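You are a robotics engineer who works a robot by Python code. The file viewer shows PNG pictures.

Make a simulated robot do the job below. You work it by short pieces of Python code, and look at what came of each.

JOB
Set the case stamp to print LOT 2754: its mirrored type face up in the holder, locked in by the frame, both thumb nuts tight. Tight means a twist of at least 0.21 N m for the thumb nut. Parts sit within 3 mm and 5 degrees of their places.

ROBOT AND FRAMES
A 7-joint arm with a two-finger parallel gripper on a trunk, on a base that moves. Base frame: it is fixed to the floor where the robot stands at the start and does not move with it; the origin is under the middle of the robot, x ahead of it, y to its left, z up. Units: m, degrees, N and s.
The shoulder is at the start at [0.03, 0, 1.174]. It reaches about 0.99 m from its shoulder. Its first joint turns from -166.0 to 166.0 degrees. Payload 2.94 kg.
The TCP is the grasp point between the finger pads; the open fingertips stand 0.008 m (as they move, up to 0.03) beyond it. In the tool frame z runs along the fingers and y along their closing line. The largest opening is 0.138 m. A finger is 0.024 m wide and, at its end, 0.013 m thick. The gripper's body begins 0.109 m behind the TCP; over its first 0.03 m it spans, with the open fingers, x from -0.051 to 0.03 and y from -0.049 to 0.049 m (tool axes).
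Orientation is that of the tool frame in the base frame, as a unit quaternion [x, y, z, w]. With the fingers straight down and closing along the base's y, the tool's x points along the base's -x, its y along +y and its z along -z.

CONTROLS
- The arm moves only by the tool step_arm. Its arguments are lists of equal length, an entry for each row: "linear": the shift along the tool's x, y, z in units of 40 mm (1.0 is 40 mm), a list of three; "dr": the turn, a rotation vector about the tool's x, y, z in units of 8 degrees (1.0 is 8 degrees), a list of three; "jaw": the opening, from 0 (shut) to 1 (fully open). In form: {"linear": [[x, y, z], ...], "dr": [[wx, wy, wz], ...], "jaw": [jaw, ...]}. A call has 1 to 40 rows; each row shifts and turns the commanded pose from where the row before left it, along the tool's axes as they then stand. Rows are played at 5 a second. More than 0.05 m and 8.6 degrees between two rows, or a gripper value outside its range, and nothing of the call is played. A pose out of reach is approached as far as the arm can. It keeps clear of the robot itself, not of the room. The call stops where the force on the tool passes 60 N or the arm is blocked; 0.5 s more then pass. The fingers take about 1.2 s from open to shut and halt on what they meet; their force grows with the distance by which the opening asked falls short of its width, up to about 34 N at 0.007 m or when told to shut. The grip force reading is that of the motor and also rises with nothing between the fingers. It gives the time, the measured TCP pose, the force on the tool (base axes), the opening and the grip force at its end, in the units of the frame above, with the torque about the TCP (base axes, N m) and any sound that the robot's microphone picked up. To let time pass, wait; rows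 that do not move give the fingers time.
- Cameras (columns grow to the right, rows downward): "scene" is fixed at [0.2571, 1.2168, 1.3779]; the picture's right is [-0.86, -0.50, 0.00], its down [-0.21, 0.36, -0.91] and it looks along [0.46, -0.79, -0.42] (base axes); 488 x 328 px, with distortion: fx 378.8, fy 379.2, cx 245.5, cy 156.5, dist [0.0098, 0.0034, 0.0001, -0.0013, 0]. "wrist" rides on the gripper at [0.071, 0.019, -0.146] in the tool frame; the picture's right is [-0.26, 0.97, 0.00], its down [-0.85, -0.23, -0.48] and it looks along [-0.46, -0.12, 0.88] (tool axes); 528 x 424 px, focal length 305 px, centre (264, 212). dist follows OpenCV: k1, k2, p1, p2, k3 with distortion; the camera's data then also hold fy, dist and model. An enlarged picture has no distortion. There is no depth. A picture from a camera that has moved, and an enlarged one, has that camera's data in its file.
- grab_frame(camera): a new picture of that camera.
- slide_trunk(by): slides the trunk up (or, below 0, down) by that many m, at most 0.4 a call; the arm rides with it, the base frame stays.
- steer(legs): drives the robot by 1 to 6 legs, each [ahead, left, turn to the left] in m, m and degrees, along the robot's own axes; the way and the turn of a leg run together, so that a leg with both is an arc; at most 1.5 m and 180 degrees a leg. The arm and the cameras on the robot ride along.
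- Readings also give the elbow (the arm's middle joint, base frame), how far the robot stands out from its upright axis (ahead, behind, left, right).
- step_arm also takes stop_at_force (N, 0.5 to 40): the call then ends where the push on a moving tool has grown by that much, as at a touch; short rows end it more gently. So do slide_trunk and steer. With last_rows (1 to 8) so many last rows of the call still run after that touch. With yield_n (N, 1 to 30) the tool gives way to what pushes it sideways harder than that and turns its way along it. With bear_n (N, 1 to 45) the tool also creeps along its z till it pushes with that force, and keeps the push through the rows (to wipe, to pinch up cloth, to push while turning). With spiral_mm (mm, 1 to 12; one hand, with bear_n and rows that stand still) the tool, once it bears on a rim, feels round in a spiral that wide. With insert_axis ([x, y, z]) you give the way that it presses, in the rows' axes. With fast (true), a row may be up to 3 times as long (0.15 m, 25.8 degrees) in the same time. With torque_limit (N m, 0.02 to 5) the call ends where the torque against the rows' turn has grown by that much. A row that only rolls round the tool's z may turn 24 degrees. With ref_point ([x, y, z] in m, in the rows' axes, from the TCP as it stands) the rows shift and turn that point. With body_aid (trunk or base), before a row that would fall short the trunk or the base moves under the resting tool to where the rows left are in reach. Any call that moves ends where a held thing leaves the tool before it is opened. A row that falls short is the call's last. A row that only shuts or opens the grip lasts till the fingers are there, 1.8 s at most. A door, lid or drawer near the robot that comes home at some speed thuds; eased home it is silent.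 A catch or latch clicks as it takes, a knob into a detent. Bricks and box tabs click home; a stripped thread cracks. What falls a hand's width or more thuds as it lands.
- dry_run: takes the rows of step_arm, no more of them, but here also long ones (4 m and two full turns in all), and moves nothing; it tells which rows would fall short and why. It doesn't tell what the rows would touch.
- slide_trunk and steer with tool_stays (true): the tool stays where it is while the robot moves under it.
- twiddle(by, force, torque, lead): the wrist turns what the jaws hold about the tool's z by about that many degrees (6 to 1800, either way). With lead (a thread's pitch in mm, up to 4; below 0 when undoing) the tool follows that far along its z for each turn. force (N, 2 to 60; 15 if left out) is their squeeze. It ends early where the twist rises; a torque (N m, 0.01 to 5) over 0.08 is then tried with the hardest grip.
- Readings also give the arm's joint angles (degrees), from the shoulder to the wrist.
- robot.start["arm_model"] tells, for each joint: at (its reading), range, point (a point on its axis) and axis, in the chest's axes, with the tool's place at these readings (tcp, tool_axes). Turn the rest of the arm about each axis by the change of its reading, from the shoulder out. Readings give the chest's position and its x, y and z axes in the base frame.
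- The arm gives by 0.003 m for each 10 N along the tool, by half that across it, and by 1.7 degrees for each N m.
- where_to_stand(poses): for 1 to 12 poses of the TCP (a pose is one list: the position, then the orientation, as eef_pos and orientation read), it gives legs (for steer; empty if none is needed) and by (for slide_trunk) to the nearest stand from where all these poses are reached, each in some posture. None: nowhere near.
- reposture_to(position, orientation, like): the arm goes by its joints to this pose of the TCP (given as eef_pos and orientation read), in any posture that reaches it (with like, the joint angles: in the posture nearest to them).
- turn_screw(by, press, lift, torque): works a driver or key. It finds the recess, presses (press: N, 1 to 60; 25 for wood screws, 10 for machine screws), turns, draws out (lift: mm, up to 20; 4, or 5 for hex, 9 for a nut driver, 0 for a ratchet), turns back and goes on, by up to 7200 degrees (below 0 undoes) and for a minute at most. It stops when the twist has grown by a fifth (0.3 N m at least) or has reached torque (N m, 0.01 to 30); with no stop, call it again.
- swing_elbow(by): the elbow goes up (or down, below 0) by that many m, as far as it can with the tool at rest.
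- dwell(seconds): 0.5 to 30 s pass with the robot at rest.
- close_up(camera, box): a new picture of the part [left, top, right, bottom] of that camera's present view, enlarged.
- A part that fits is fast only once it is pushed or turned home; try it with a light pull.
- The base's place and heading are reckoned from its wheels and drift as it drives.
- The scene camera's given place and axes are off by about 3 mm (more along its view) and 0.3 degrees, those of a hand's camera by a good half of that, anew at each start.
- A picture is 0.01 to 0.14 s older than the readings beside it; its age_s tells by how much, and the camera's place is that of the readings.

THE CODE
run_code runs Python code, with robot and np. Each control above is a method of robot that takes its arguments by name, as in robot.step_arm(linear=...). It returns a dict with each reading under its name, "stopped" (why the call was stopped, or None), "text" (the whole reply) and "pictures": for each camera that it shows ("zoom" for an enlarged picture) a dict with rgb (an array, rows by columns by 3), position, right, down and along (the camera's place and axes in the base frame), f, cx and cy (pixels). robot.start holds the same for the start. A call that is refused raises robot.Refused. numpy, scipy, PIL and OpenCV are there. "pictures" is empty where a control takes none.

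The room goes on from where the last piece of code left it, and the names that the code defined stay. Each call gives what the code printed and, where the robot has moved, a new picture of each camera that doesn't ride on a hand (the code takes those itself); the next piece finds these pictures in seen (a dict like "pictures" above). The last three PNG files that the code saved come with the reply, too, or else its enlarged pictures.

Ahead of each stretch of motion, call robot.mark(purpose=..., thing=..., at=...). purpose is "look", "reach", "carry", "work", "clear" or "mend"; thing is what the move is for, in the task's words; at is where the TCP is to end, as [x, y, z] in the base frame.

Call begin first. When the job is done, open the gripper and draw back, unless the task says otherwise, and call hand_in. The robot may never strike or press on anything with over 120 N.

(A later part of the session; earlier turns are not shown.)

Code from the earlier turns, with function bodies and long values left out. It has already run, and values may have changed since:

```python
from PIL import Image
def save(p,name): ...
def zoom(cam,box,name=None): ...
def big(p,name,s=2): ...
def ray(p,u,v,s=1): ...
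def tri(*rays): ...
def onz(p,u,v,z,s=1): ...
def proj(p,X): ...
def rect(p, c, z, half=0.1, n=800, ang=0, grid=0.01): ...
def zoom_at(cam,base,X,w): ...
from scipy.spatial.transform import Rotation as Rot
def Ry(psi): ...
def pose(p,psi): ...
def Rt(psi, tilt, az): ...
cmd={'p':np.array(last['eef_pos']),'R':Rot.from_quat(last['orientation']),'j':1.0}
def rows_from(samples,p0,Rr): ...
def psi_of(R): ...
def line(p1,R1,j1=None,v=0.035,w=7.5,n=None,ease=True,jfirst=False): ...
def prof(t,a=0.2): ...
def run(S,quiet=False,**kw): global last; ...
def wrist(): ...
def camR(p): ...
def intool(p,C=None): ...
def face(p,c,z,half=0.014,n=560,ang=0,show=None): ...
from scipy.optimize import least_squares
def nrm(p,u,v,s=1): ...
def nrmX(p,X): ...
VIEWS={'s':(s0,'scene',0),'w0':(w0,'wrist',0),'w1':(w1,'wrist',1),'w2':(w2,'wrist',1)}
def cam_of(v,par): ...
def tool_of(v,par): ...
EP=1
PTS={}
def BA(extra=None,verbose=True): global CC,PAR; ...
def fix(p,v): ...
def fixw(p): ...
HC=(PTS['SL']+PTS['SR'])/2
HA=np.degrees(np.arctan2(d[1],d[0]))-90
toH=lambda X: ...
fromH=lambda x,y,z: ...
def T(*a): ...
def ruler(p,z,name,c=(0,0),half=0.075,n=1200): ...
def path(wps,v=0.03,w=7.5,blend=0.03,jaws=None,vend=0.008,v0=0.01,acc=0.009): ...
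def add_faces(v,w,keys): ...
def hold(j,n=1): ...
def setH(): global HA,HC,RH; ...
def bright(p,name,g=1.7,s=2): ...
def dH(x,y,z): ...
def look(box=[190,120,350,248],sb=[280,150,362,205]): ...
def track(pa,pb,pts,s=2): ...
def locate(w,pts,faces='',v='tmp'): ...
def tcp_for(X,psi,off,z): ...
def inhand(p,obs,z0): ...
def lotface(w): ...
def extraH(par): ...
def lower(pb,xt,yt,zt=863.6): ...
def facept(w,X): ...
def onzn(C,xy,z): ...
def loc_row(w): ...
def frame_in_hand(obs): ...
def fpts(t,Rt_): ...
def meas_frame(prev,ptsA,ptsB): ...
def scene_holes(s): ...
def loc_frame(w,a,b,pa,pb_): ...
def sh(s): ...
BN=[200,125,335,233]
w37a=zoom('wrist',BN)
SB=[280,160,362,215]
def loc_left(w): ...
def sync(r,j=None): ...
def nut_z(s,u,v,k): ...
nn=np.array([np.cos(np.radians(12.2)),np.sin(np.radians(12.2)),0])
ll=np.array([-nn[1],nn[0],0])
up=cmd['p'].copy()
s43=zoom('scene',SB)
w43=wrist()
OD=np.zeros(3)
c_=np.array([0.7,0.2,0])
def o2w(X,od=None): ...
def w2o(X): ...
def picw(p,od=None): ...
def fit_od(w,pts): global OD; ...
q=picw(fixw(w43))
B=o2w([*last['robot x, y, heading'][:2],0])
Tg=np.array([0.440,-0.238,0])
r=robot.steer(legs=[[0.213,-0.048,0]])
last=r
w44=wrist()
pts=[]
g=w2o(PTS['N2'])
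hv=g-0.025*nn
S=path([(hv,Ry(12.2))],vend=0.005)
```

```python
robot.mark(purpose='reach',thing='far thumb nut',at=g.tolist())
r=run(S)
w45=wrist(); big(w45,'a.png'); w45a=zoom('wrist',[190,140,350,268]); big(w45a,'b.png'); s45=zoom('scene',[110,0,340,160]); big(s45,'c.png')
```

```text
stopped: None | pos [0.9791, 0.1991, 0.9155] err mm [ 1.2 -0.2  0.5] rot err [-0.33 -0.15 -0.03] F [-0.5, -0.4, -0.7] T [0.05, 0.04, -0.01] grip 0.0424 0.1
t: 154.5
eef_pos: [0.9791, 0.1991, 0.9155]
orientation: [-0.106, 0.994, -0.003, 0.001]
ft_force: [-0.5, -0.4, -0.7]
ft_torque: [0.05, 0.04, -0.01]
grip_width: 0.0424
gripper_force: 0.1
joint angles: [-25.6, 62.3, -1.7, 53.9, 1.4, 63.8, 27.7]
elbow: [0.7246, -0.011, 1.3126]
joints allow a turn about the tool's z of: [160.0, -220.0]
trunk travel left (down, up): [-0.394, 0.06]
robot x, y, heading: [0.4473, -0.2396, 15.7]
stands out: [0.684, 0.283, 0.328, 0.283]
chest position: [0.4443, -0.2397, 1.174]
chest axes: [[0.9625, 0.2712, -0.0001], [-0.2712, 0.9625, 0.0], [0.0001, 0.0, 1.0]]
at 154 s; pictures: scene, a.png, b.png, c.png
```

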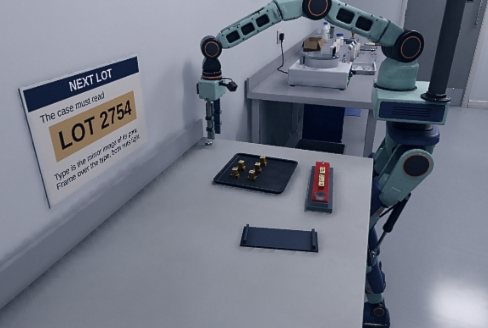

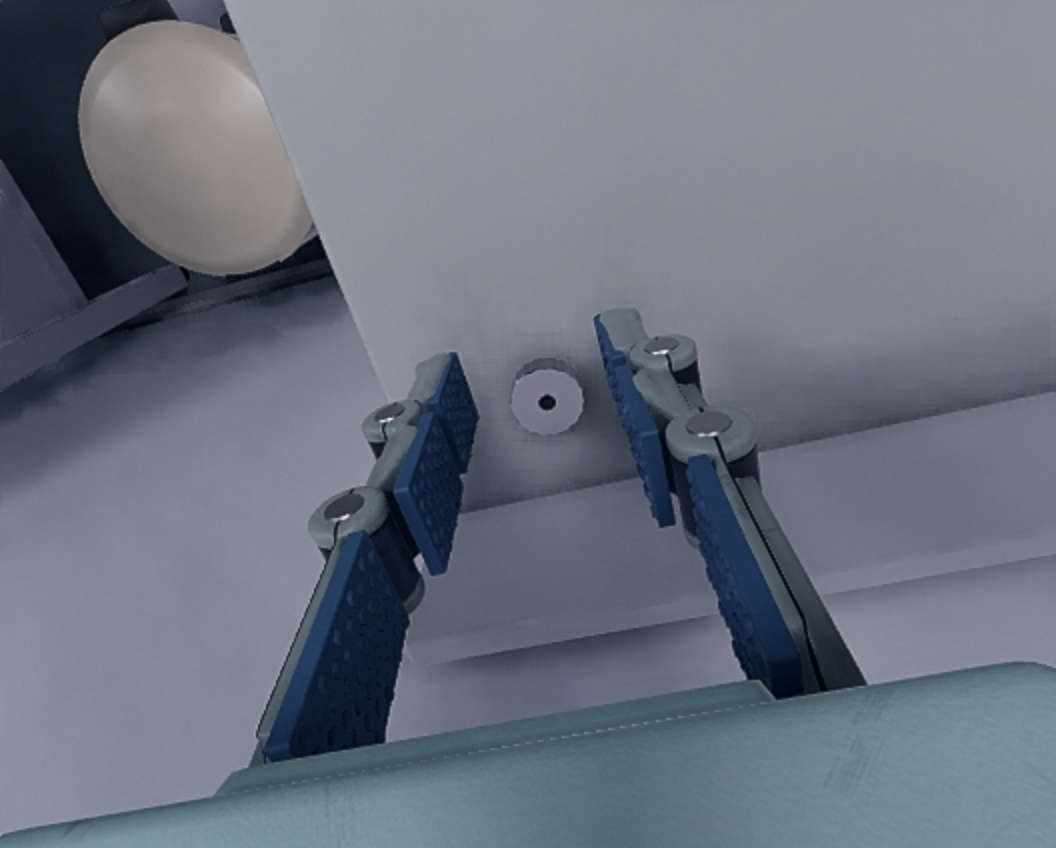

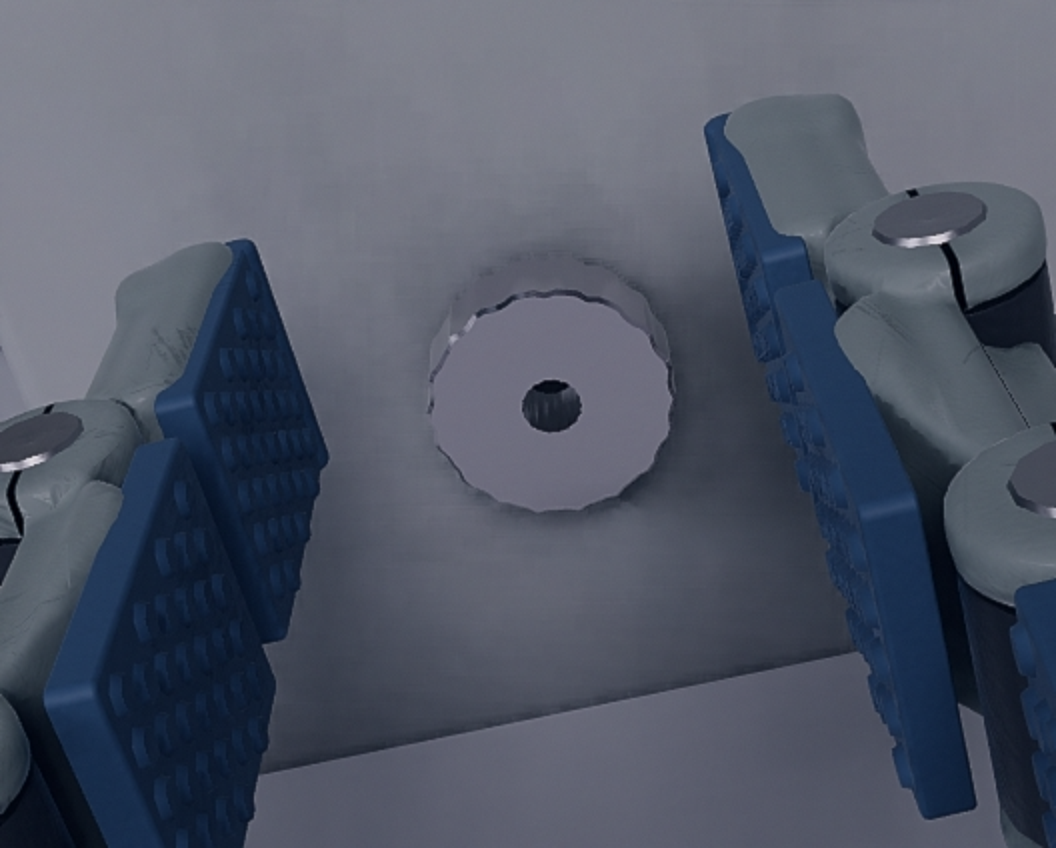

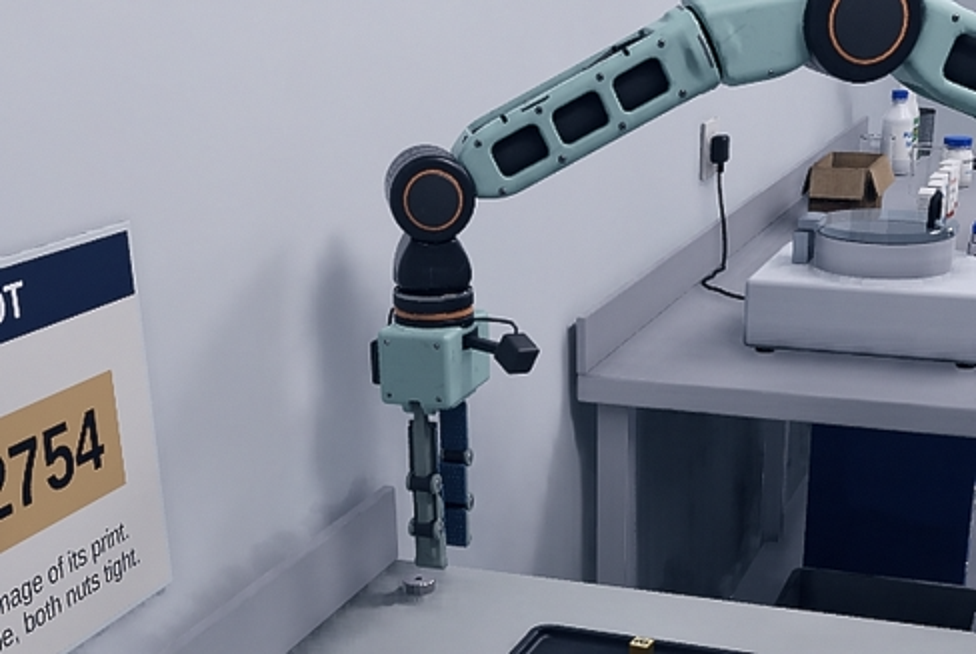

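```python
q=fixw(w45); X=onz(fixw(w45a),552,405,0.8589,2); t=np.array(last['eef_pos']); Rm=Rot.from_quat(last['orientation'])
VIEWS['x']=(w45,'wrist',EP); t,Rt_=tool_of('x',{**PAR,'vx':np.zeros(6)}); del VIEWS['x']
print(X,g,t,'upstand',(onz(q,900,422,0.849,2)-X)@nn,(onz(q,900,582,0.916,2)-X)@nn,'skirt',(onz(q,250,277,0,2)-X)@nn,(onz(q,250,296,0.1,2)-X)@nn)
g=X.copy(); g[2]=0.8825; d=g-t; print(d)
Rn=Rot.from_rotvec(-0.5*(Rm*Ry(12.2).inv()).as_rotvec())*cmd['R']
r=run(path([(cmd['p']+d+[0,0,0.014],Rn),(cmd['p']+d,Rn)],v=0.008,vend=0.003,v0=0.005,blend=0.007),stop_at_force=4)
w46=wrist(); w46a=zoom('wrist',BN); big(w46a,'a.png'); s46=zoom('scene',[170,105,252,160]); big(s46,'b.png')
```

```text
[1.0029 0.2034 0.8589] [1.0023 0.2046 0.882 ] [0.9786 0.1998 0.9139] upstand 0.048844797964049086 0.06076701603117161 skirt 0.044113929244640575 0.05866673981525867
[ 0.0243  0.0036 -0.0314]
stopped: None | pos [0.9999, 0.2036, 0.883] err mm [-2.3  0.8 -0.6] rot err [-0.06  0.05 -0.15] F [0.4, 0.7, 0.2] T [-0.01, 0.0, -0.01] grip 0.0424 0.0
t: 156.5
eef_pos: [0.9999, 0.2036, 0.883]
orientation: [-0.105, 0.994, 0.001, -0.001]
ft_force: [0.4, 0.7, 0.2]
ft_torque: [-0.01, 0.0, -0.01]
grip_width: 0.0424
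gripper_force: 0.0
joint angles: [-24.2, 69.5, -1.4, 44.8, 1.7, 65.6, 26.5]
elbow: [0.7441, -0.0092, 1.2686]
joints allow a turn about the tool's z of: [160.0, -210.0]
trunk travel left (down, up): [-0.394, 0.06]
robot x, y, heading: [0.4473, -0.2396, 15.7]
stands out: [0.707, 0.283, 0.324, 0.283]
chest position: [0.4442, -0.2396, 1.174]
chest axes: [[0.9625, 0.2712, -0.0001], [-0.2712, 0.9625, 0.0], [0.0001, 0.0, 1.0]]
at 157 s; pictures: scene, a.png, b.png
```

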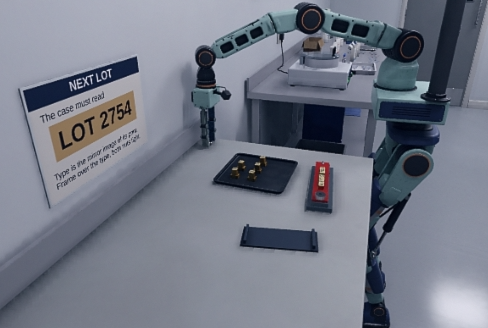

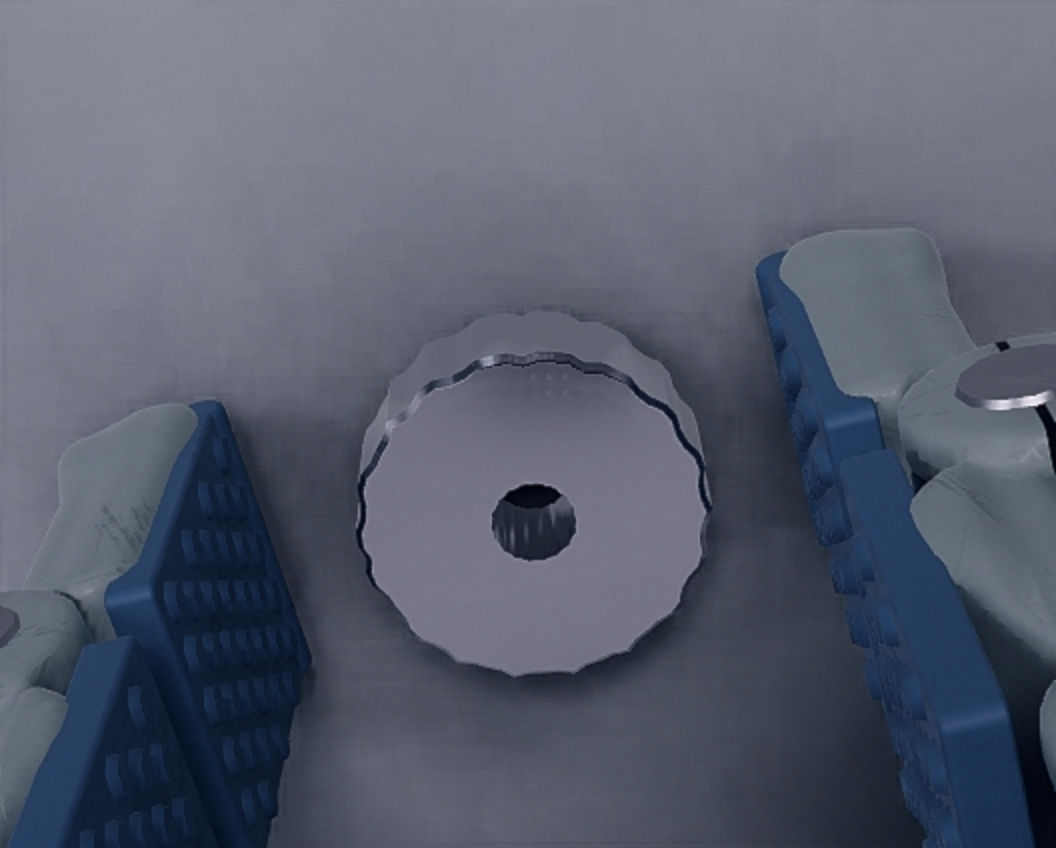

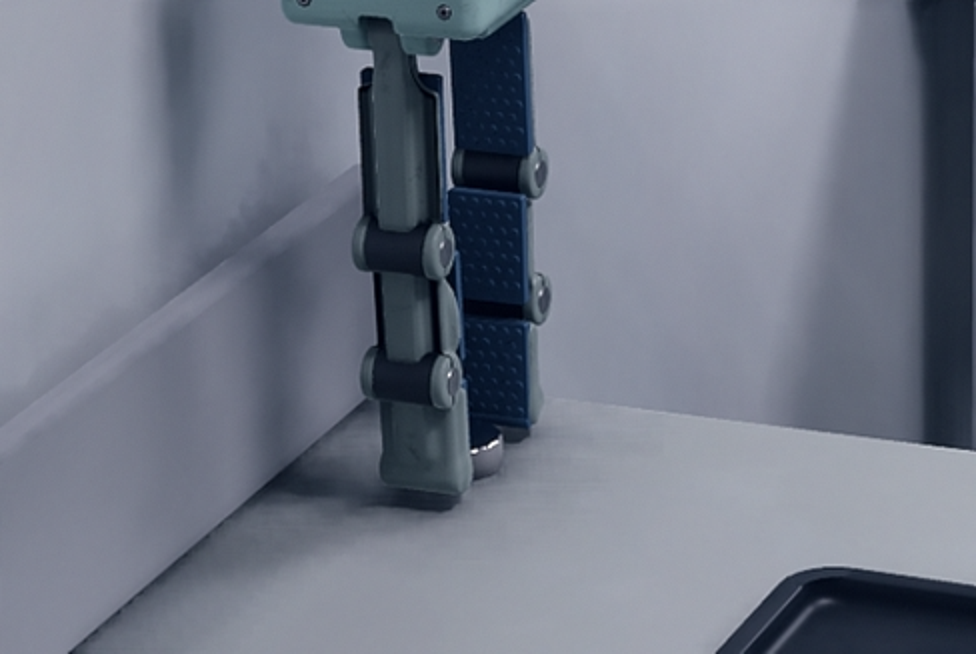

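```python
for nm,p,a,b,c in (('w37',w37a,(357,484),(720,492),(539,491)),('w46',w46a,(356,530),(711,516),(534,522))):
    q=intool(p,CC)
    for z in (0.022,0.024,0.026): print(nm,z,np.linalg.norm(onz(q,*a,z,2)-onz(q,*b,z,2))*1000,onz(q,*c,z,2)*1000)
e=onz(intool(w46a,CC),534,522,0.0248,2)
d=cmd['R'].apply([e[0]*0.85,0,0.0012])
r=run([(cmd['p']+d*0.6,cmd['R'],0.27),(cmd['p']+d,cmd['R'],0.24)],quiet=True,stop_at_force=4)
if r['stopped'] is None: r=run(hold(0.0),quiet=True)
w47=wrist(); w47a=zoom('wrist',BN); big(w47a,'a.png'); s47=zoom('scene',[170,105,252,160]); big(s47,'b.png')
```

```text
w37 0.022 27.822523685395897 [ 1.0329  1.4106 22.    ]
w37 0.024 28.15382626131421 [ 0.1756  1.2071 24.    ]
w37 0.026 28.485128837232537 [-0.6817  1.0036 26.    ]
w46 0.022 27.424711409493508 [-1.3843  0.3693 22.    ]
w46 0.024 27.751276951732624 [-2.2704  0.1534 24.    ]
w46 0.026 28.077842493971733 [-3.1564 -0.0624 26.    ]
stopped: None | pos [1.0027, 0.2043, 0.8828] err mm [-1.7  1.   0.4] rot err [-0.06  0.05 -0.15] F [0.1, 0.6, -0.1] T [-0.04, 0.01, 0.03] grip 0.033 0.0
stopped: None | pos [1.0026, 0.2043, 0.8827] err mm [-1.8  1.   0.3] rot err [-0.06  0.05 -0.15] F [-0.5, 0.0, -0.3] T [0.03, 0.0, 0.01] grip 0.0279 33.8
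at 158 s; pictures: scene, a.png, b.png
```

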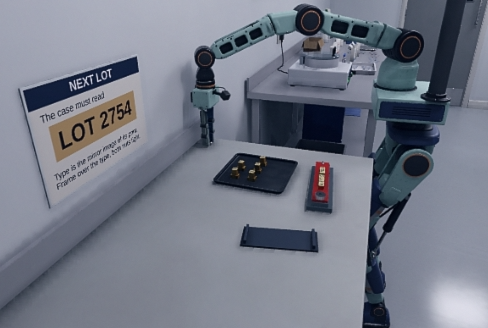

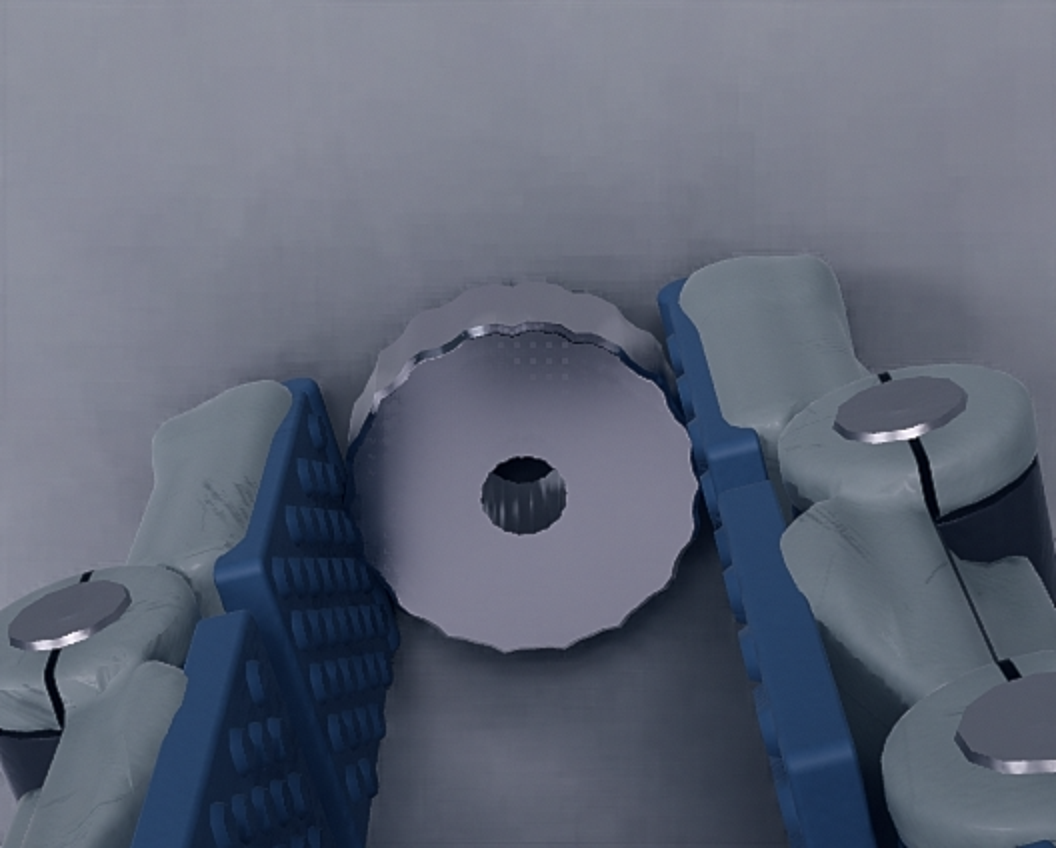

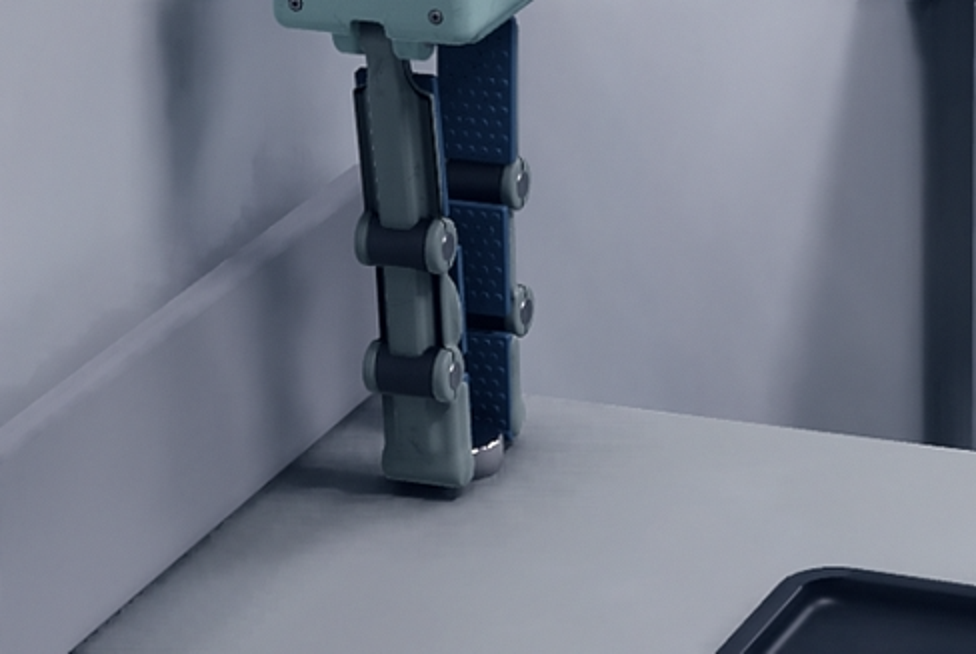

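```python
ni=onz(intool(w47a,CC),524,495,0.0235,2); print(ni*1000)
Rp=Ry(HA+90); tg=w2o(PTS['SR'])+[0,0,0.016]-Rp.apply(ni)
robot.mark(purpose='carry',thing='far thumb nut',at=(tg-[0,0,0.010]).tolist())
up=cmd['p']-0.015*nn; up[2]=0.945
S=path([(up,cmd['R']),([tg[0],tg[1],0.957],Ry(HA+88)),(tg,Rp)],blend=0.022,vend=0.004)
print(len(S),robot.dry_run(**rows_from(S,cmd['p'],cmd['R']))['text'])
r=run(S)
w48=wrist(); big(w48,'a.png'); BR=[190,150,390,310]; w48a=zoom('wrist',BR); bright(w48a,'b.png',1.3); SB2=[280,140,362,195]; s48=zoom('scene',SB2); big(s48,'c.png')
```

```text
[ 0.3693  0.051  23.5   ]
20 every row is in reach
stopped: None | pos [0.5742, 0.2237, 0.9275] err mm [ 0.2  2.8 -1.3] rot err [-0.12  0.23 -0.1 ] F [-0.5, 0.7, -1.0] T [0.0, -0.02, -0.01] grip 0.0279 33.8
t: 162.5
eef_pos: [0.5742, 0.2237, 0.9275]
orientation: [0.807, -0.591, -0.001, 0.002]
ft_force: [-0.5, 0.7, -1.0]
ft_torque: [0.0, -0.02, -0.01]
grip_width: 0.0279
gripper_force: 33.8
joint angles: [-44.7, 34.9, 21.2, 109.5, -18.9, 39.1, -14.7]
elbow: [0.5801, -0.0224, 1.4517]
joints allow a turn about the tool's z of: [240.0, -190.0]
trunk travel left (down, up): [-0.394, 0.06]
robot x, y, heading: [0.4473, -0.2396, 15.7]
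stands out: [0.299, 0.283, 0.461, 0.283]
chest position: [0.4442, -0.2396, 1.174]
chest axes: [[0.9625, 0.2712, 0.0], [-0.2712, 0.9625, -0.0002], [0.0, 0.0002, 1.0]]
at 163 s; pictures: scene, a.png, b.png, c.png
```

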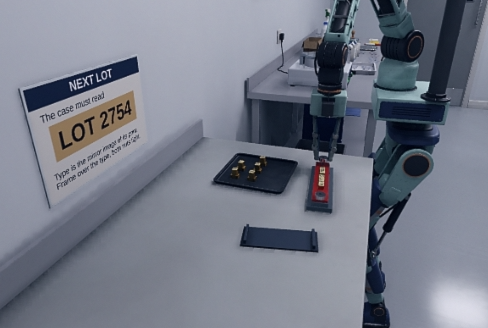

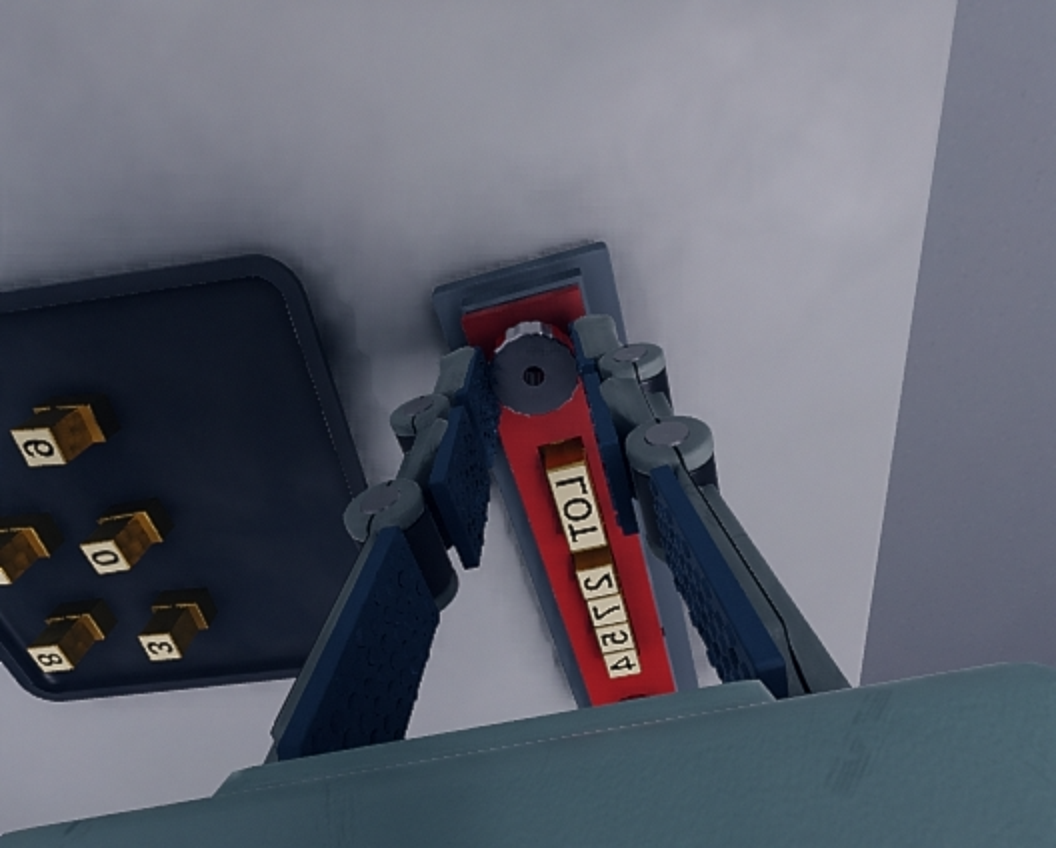

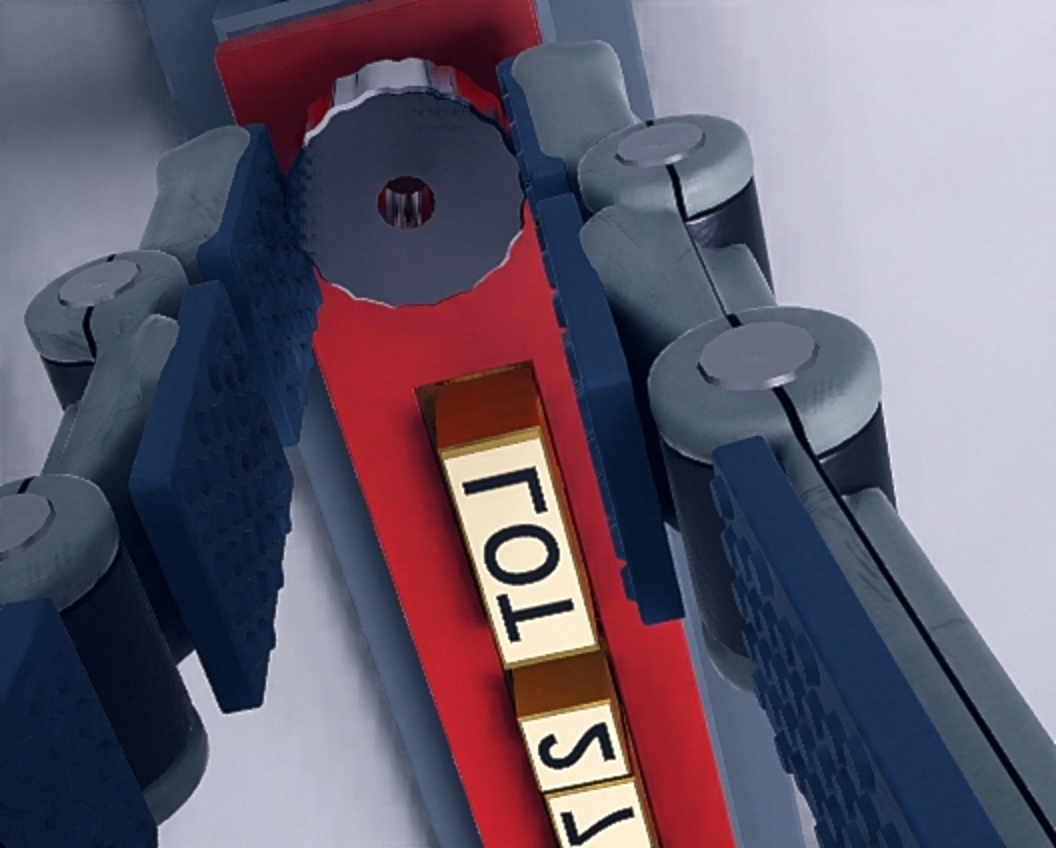

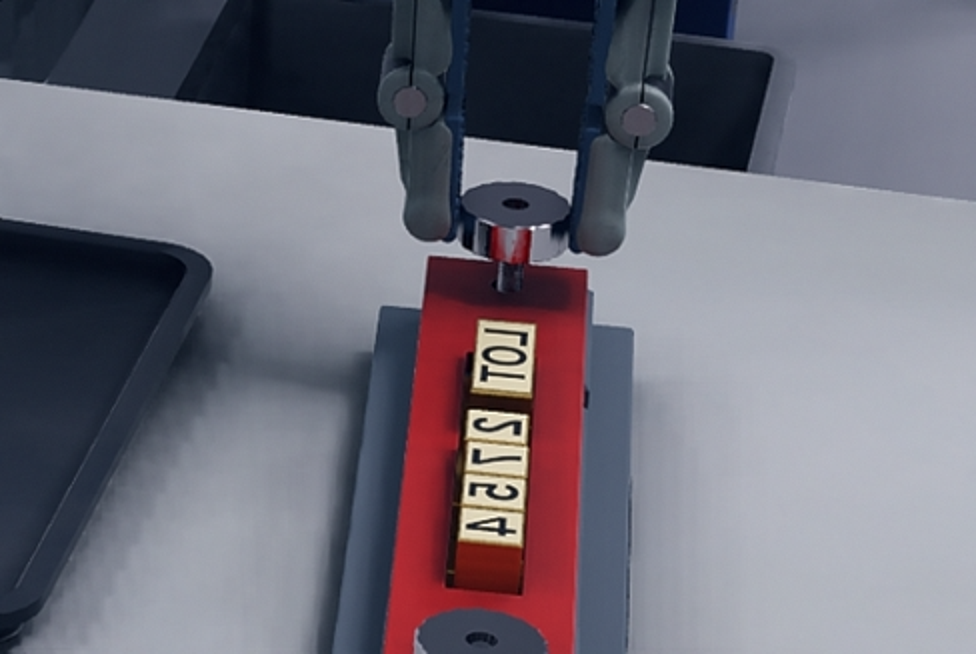

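```python
def fpt(w,X,half=0.009):
    zf=picw(fixw(zoom_at('wrist',picw(fixw(w)),X,88))); f=face(zf,X,X[2],half=half); f=face(zf,f[0],X[2],half=half-0.001); print('face',((f[0]-X)*1000).round(1),f[2].round(1)); return nrmX(zf,f[0])
def loc_right(w,extra=[]):
    return locate(picw(w),[(PTS[k],fpt(w,PTS[k],0.009 if k[0]=='h' else 0.013),0.0006) for k in ('h2','h7','h4','0','3')]+extra)
t,Rt_,C=loc_right(w48,[(PTS[k],nrm(w48a,*u,2),0.0012) for k,u in dict(L1=(541,427),L2=(438,451),L3=(503,670),L4=(601,651)).items()])
print(toH(t+Rt_.apply(ni)),np.degrees((Rt_*Rp.inv()).as_rotvec()))
X,e=tri(ray({**w48a,**C},406,202,2),ray(fix(s48,'s'),516,204,2)); print(toH(X),e,Rt_.inv().apply(X-t)*1000)
save(w48,'a.png')
```

```text
face [-0.4 -0.2  0. ] [14. 13. 14. 13.]
face [-0.4 -0.   0. ] [14. 13. 14. 13.]
face [-0.4 -0.1  0. ] [14. 13. 14. 13.]
face [-0.4  0.5  0. ] [14.  13.  14.  13.1]
face [-0.6  0.6  0. ] [14.  13.  14.  13.1]
locate res [ 0.   0.3  0.1 -0.5  0.5 -0.2 -0.1 -0.4 -0.5 -0.6 -1.1  0.7  0.5  1.   1.6  0.6 -1.1  0.2  0.4  0.1  0.3 -0.4  0.5 -1.4]
[  0.3 -96.5 904.4] [-0.1228  0.2581 -0.0078]
[  0.4 -96.5 904. ] [0.06, 0.06] [ 0.3293  0.0121 23.8758]
at 163 s; pictures: a.png
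```

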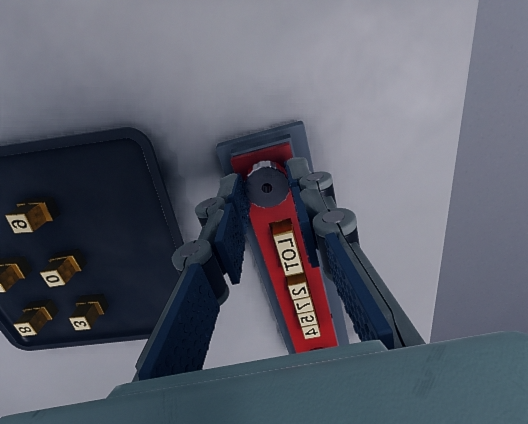

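```python
ni=np.array([0.00033,0,0.0238]); R_=cmd['R']
r=run([(dH(-0.2,-0.7,-1.6),R_,0),(dH(-0.25,-1.1,-3.2),R_,0)],quiet=True,stop_at_force=3)
w49=wrist(); t,Rt_,C=loc_right(w49); p=toH(t+Rt_.apply(ni)); print(p)
ex,ey=-p[0],-98-p[1]
if r['stopped'] is None and np.hypot(ex,ey)<1.4:
    r=run([(dH(0.6*ex,0.6*ey,z),R_,0) for z in (-0.8,-1.7,-2.6,-3.5,-4.4,-5.2,-6,-6.7,-7.4)],stop_at_force=3)
    w49=wrist(); t,Rt_,C=loc_right(w49); p=toH(t+Rt_.apply(ni)); print(p)
w49a=zoom('wrist',BN); bright(w49a,'a.png',1.4); s49=zoom('scene',SB2); big(s49,'b.png')
```

```text
stopped: None | pos [0.5754, 0.2205, 0.9258] err mm [1.3 0.7 0.2] rot err [-0.09  0.07 -0.1 ] F [0.1, 0.3, 0.4] T [0.02, -0.02, 0.02] grip 0.0279 33.6
face [-0.2  0.4  0. ] [14. 13. 14. 13.]
face [-0.2  0.6  0. ] [14. 13. 14. 13.]
face [-0.1  0.5  0. ] [14. 13. 14. 13.]
face [-1.1  0.5  0. ] [14. 13. 14. 13.]
face [-0.9  0.6  0. ] [14. 13. 14. 13.]
locate res [-0.2  0.6  0.1 -0.3  0.9 -0.3 -0.8  0.3  0.  -0.7  0.2 -1.7  1.3 -0.5 -0.5 -0.3]
[ -0.4 -97.1 901.7]
stopped: stopped in row 9: the force on the tool changed by as much as was asked; the commanded pose now lies on the row's line, as far along as the tool got | pos [0.5744, 0.2204, 0.9178] err mm [-0.1  1.  -0.4] rot err [-0.12  0.23 -0.1 ] F [-0.8, -0.3, 1.1] T [-0.02, 0.05, 0.0] grip 0.0279 33.8
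t: 165.9
eef_pos: [0.5744, 0.2204, 0.9178]
orientation: [0.807, -0.591, -0.001, 0.002]
ft_force: [-0.8, -0.3, 1.1]
ft_torque: [-0.02, 0.05, 0.0]
grip_width: 0.0279
gripper_force: 33.8
joint angles: [-44.9, 35.7, 20.8, 110.0, -19.4, 37.8, -14.3]
elbow: [0.5818, -0.0202, 1.4504]
joints allow a turn about the tool's z of: [240.0, -190.0]
trunk travel left (down, up): [-0.394, 0.06]
robot x, y, heading: [0.4473, -0.2396, 15.7]
stands out: [0.299, 0.283, 0.459, 0.283]
chest position: [0.4442, -0.2397, 1.174]
chest axes: [[0.9625, 0.2712, 0.0], [-0.2712, 0.9625, 0.0], [0.0, 0.0, 1.0]]
stopped in row 9: the force on the tool changed by as much as was asked; the commanded pose now lies on the row's line, as far along as the tool got
face [0.3 0.4 0. ] [14. 13. 14. 13.]
face [0.3 0.6 0. ] [14. 13. 14. 13.]
face [0.4 0.6 0. ] [14. 13. 14. 13.]
face [0.1 0.3 0. ] [14.1 13.  14.  13. ]
face [0.3 0.5 0. ] [14.  13.1 14.  13.1]
locate res [-0.3  0.5  0.  -0.3  0.7 -0.3 -0.4  0.4  0.1 -0.5 -0.4 -0.8  0.3 -0.5 -0.1  0.4]
[ -0.2 -98.2 894.4]
at 166 s; pictures: scene, a.png, b.png
```

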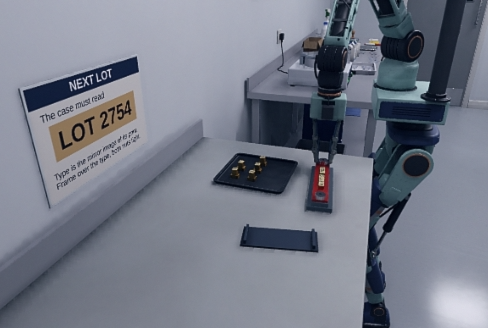

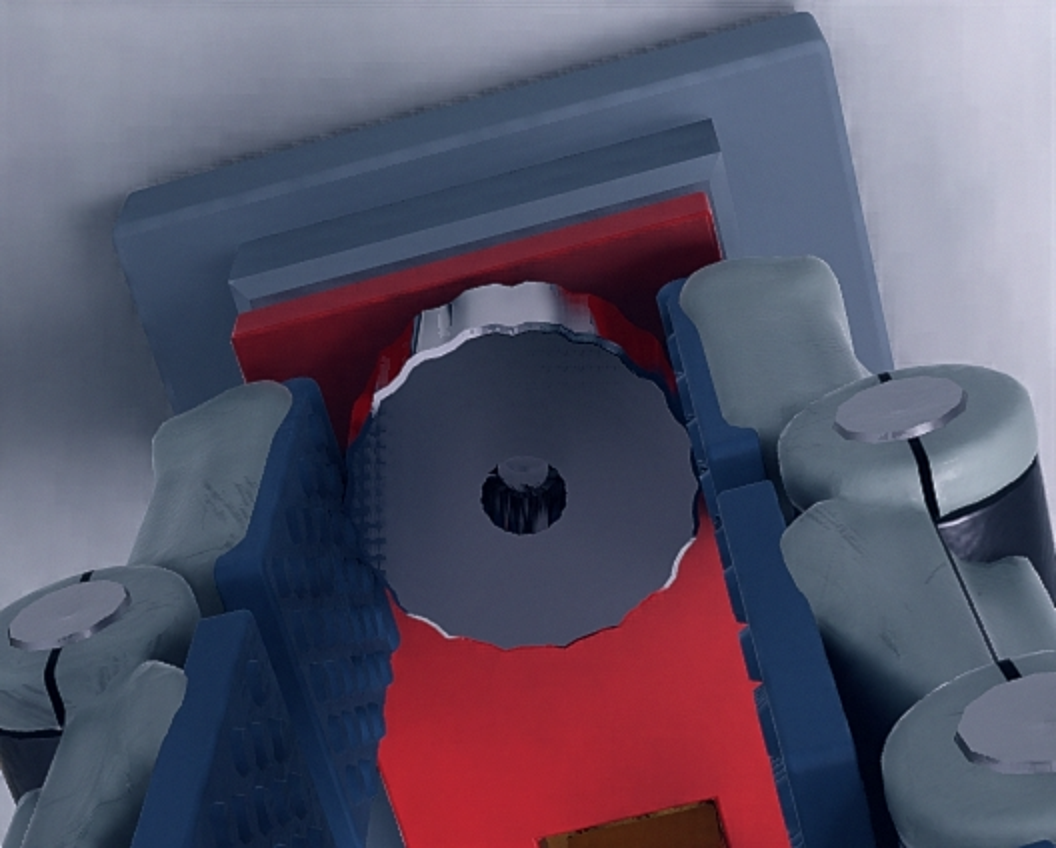

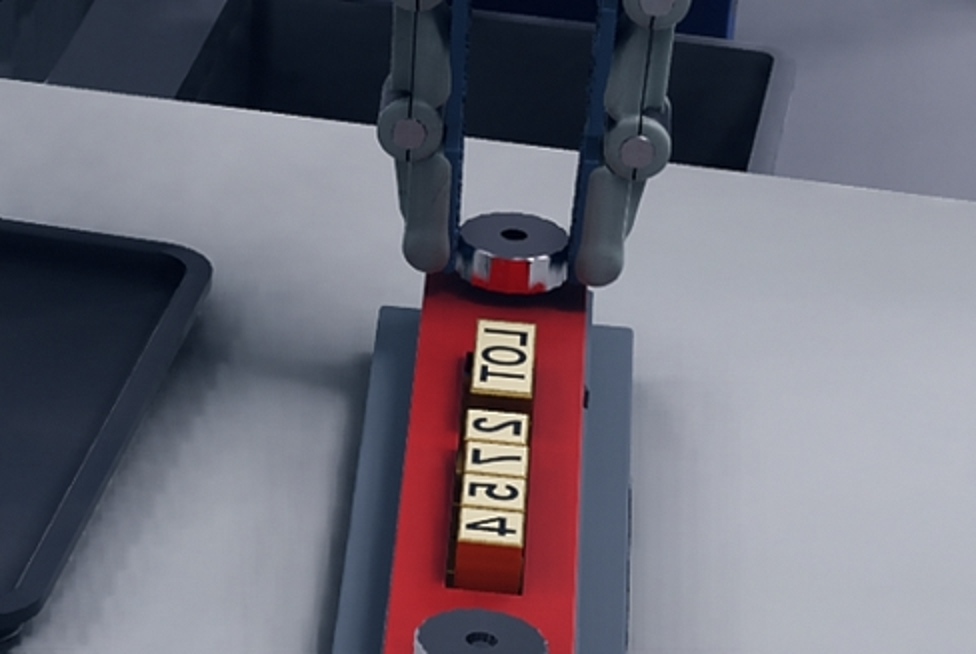

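```python
robot.mark(purpose='work',thing='right thumb nut',at=[0.5744,0.2204,0.914])
r=robot.twiddle(by=1800,lead=1.0,force=15,torque=0.3); print(r['text']); last=r
w50=wrist(); big(w50,'a.png'); w50a=zoom('wrist',BN); bright(w50a,'b.png',1.4); s50=zoom('scene',[280,150,362,205]); big(s50,'c.png')
```

```text
t: 221.0
eef_pos: [0.5747, 0.2195, 0.9149]
orientation: [0.428, 0.904, -0.002, 0.0]
ft_force: [-0.4, -0.1, 0.7]
mean force: [-0.24, 0.35, -0.05]
ft_torque: [-0.01, -0.02, -0.02]
grip_width: 0.0423
gripper_force: 0.1
joint angles: [-75.5, 35.7, -17.4, 109.8, 17.0, 37.2, 114.0]
elbow: [0.4793, 0.0049, 1.4475]
trunk travel left (down, up): [-0.394, 0.059]
robot x, y, heading: [0.4473, -0.2396, 15.7]
stands out: [0.306, 0.283, 0.504, 0.283]
chest position: [0.4442, -0.2397, 1.1742]
chest axes: [[0.9625, 0.2712, 0.0], [-0.2712, 0.9625, 0.0], [0.0, 0.0, 1.0]]
fingers rolled: 1444.0
strokes: 10
stopped: the twist at the wrist rose to the torque asked for
at 221 s; pictures: scene, a.png, b.png, c.png
```

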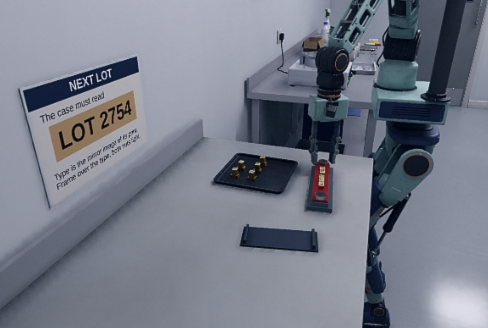

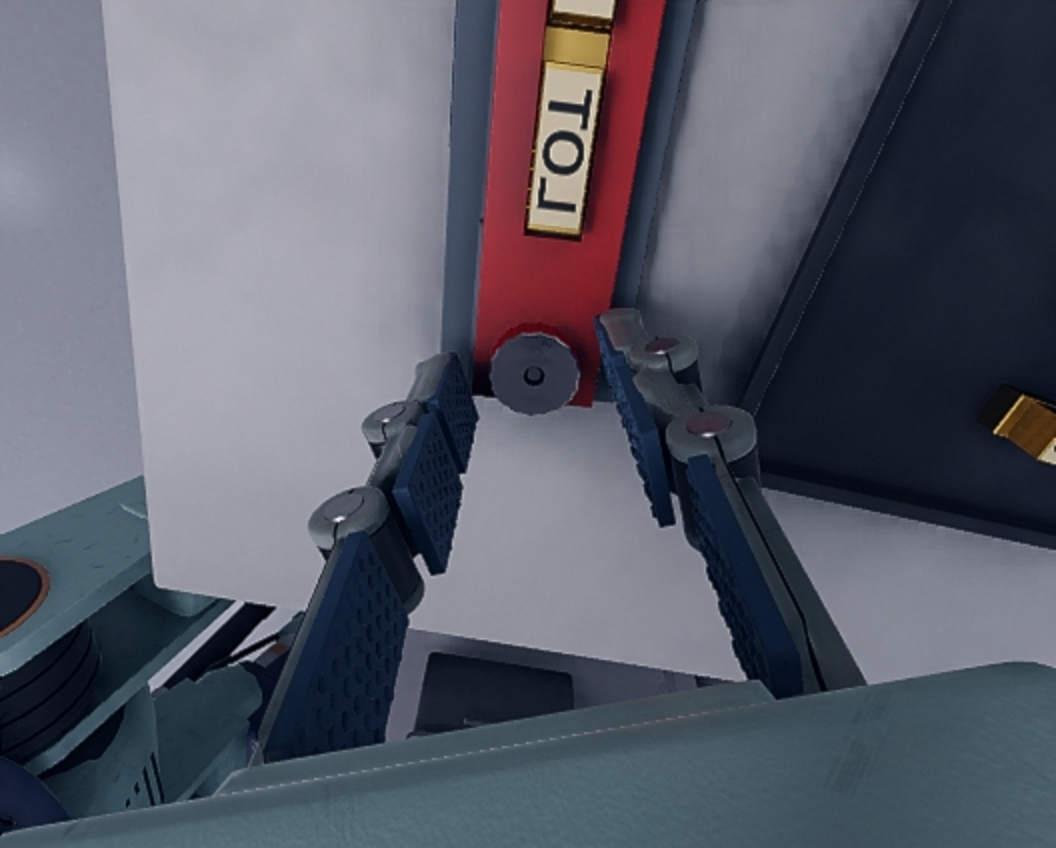

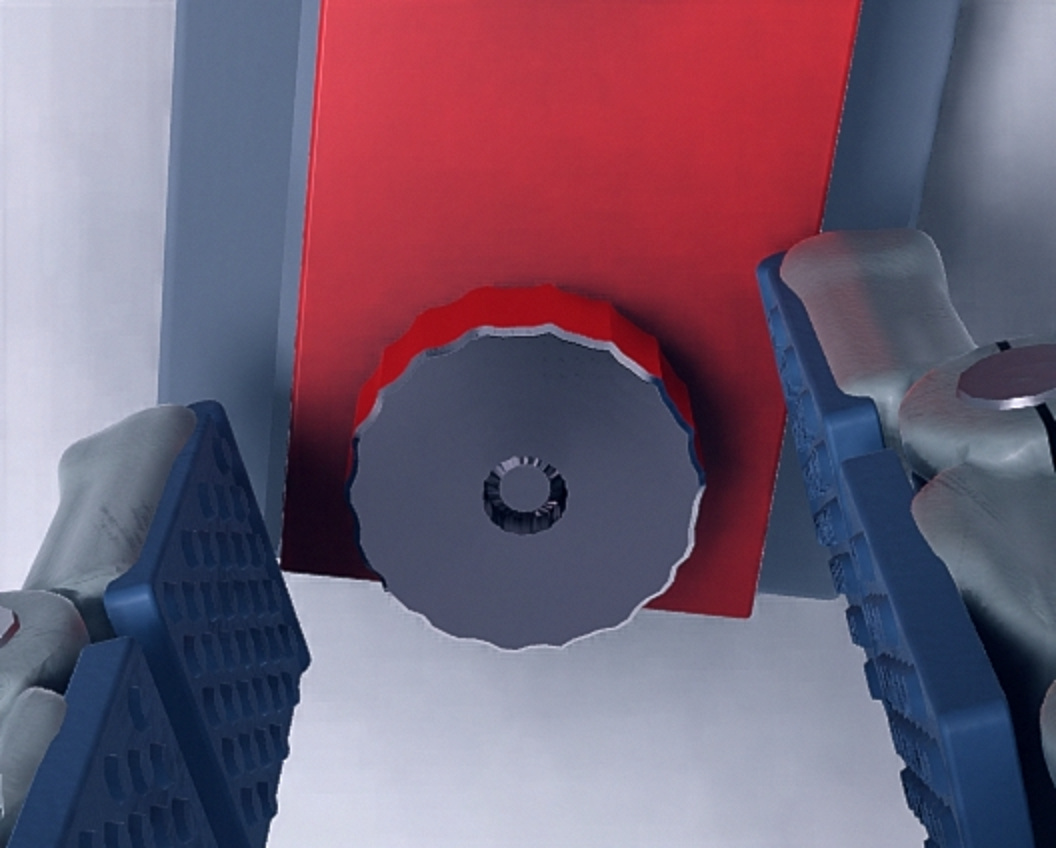

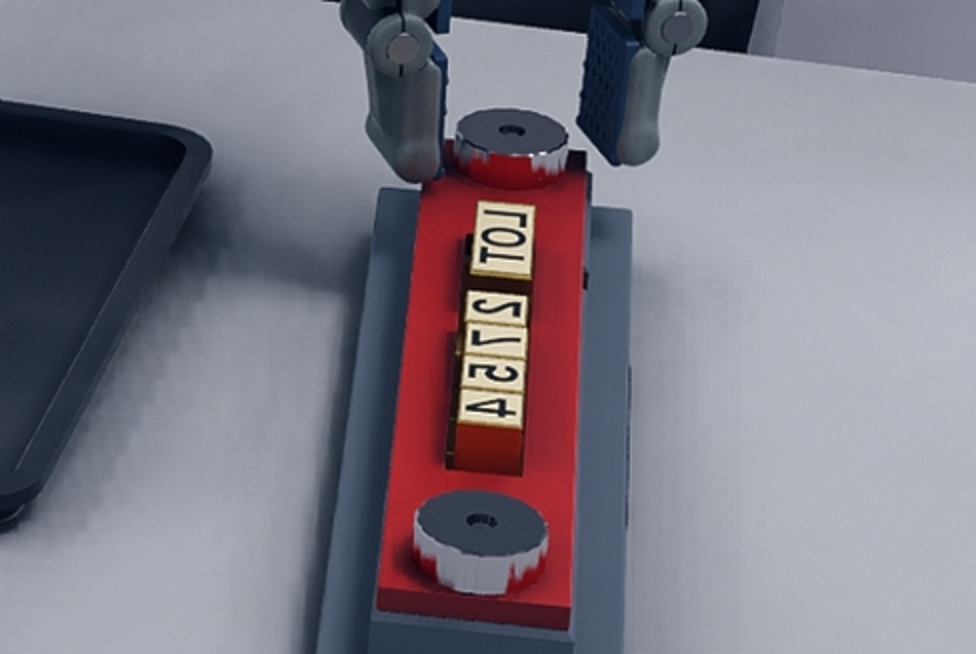

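```python
print(nut_z(s50,512,130,'SR'),nut_z(s50,482,521,'SL'))
sync(r,0.31); up=cmd['p']+[0,0,0.13]
robot.mark(purpose='clear',thing='case stamp',at=up.tolist())
r=run(path([(cmd['p']+[0,0,0.03],cmd['R']),(up,cmd['R'],0.7)],vend=0.01))
w51=wrist(); big(w51,'a.png'); s51=zoom('scene',[275,153,367,215]); big(s51,'b.png')
im,bk=rect(fix(s51,'s'),HC,0.8918,half=0.13,n=1100,ang=HA); Image.fromarray(np.vstack([im[380:720],im[380:720,::-1]])).save('c.png')
```

```text
(array([  0.1, -98. , 891. ]), [0.14, 0.14]) (array([  0.,  98., 891.]), [0.02, 0.02])
stopped: None | pos [0.5764, 0.2188, 1.0458] err mm [ 1.7 -0.7  0.9] rot err [0.15 0.05 0.26] F [-0.3, -0.5, -0.2] T [0.0, 0.02, 0.0] grip 0.0965 0.0
t: 222.9
eef_pos: [0.5764, 0.2188, 1.0458]
orientation: [0.426, 0.905, -0.001, -0.001]
ft_force: [-0.3, -0.5, -0.2]
ft_torque: [0.0, 0.02, 0.0]
grip_width: 0.0965
gripper_force: 0.0
joint angles: [-79.1, 22.2, -21.7, 105.5, 10.1, 54.3, 119.0]
elbow: [0.4746, -0.0653, 1.4964]
joints allow a turn about the tool's z of: [70.0, -350.0]
trunk travel left (down, up): [-0.394, 0.059]
robot x, y, heading: [0.4473, -0.2396, 15.7]
stands out: [0.32, 0.283, 0.502, 0.283]
chest position: [0.4443, -0.2397, 1.1741]
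chest axes: [[0.9625, 0.2712, -0.0001], [-0.2712, 0.9625, 0.0], [0.0001, 0.0, 1.0]]
at 223 s; pictures: scene, a.png, b.png, c.png
```

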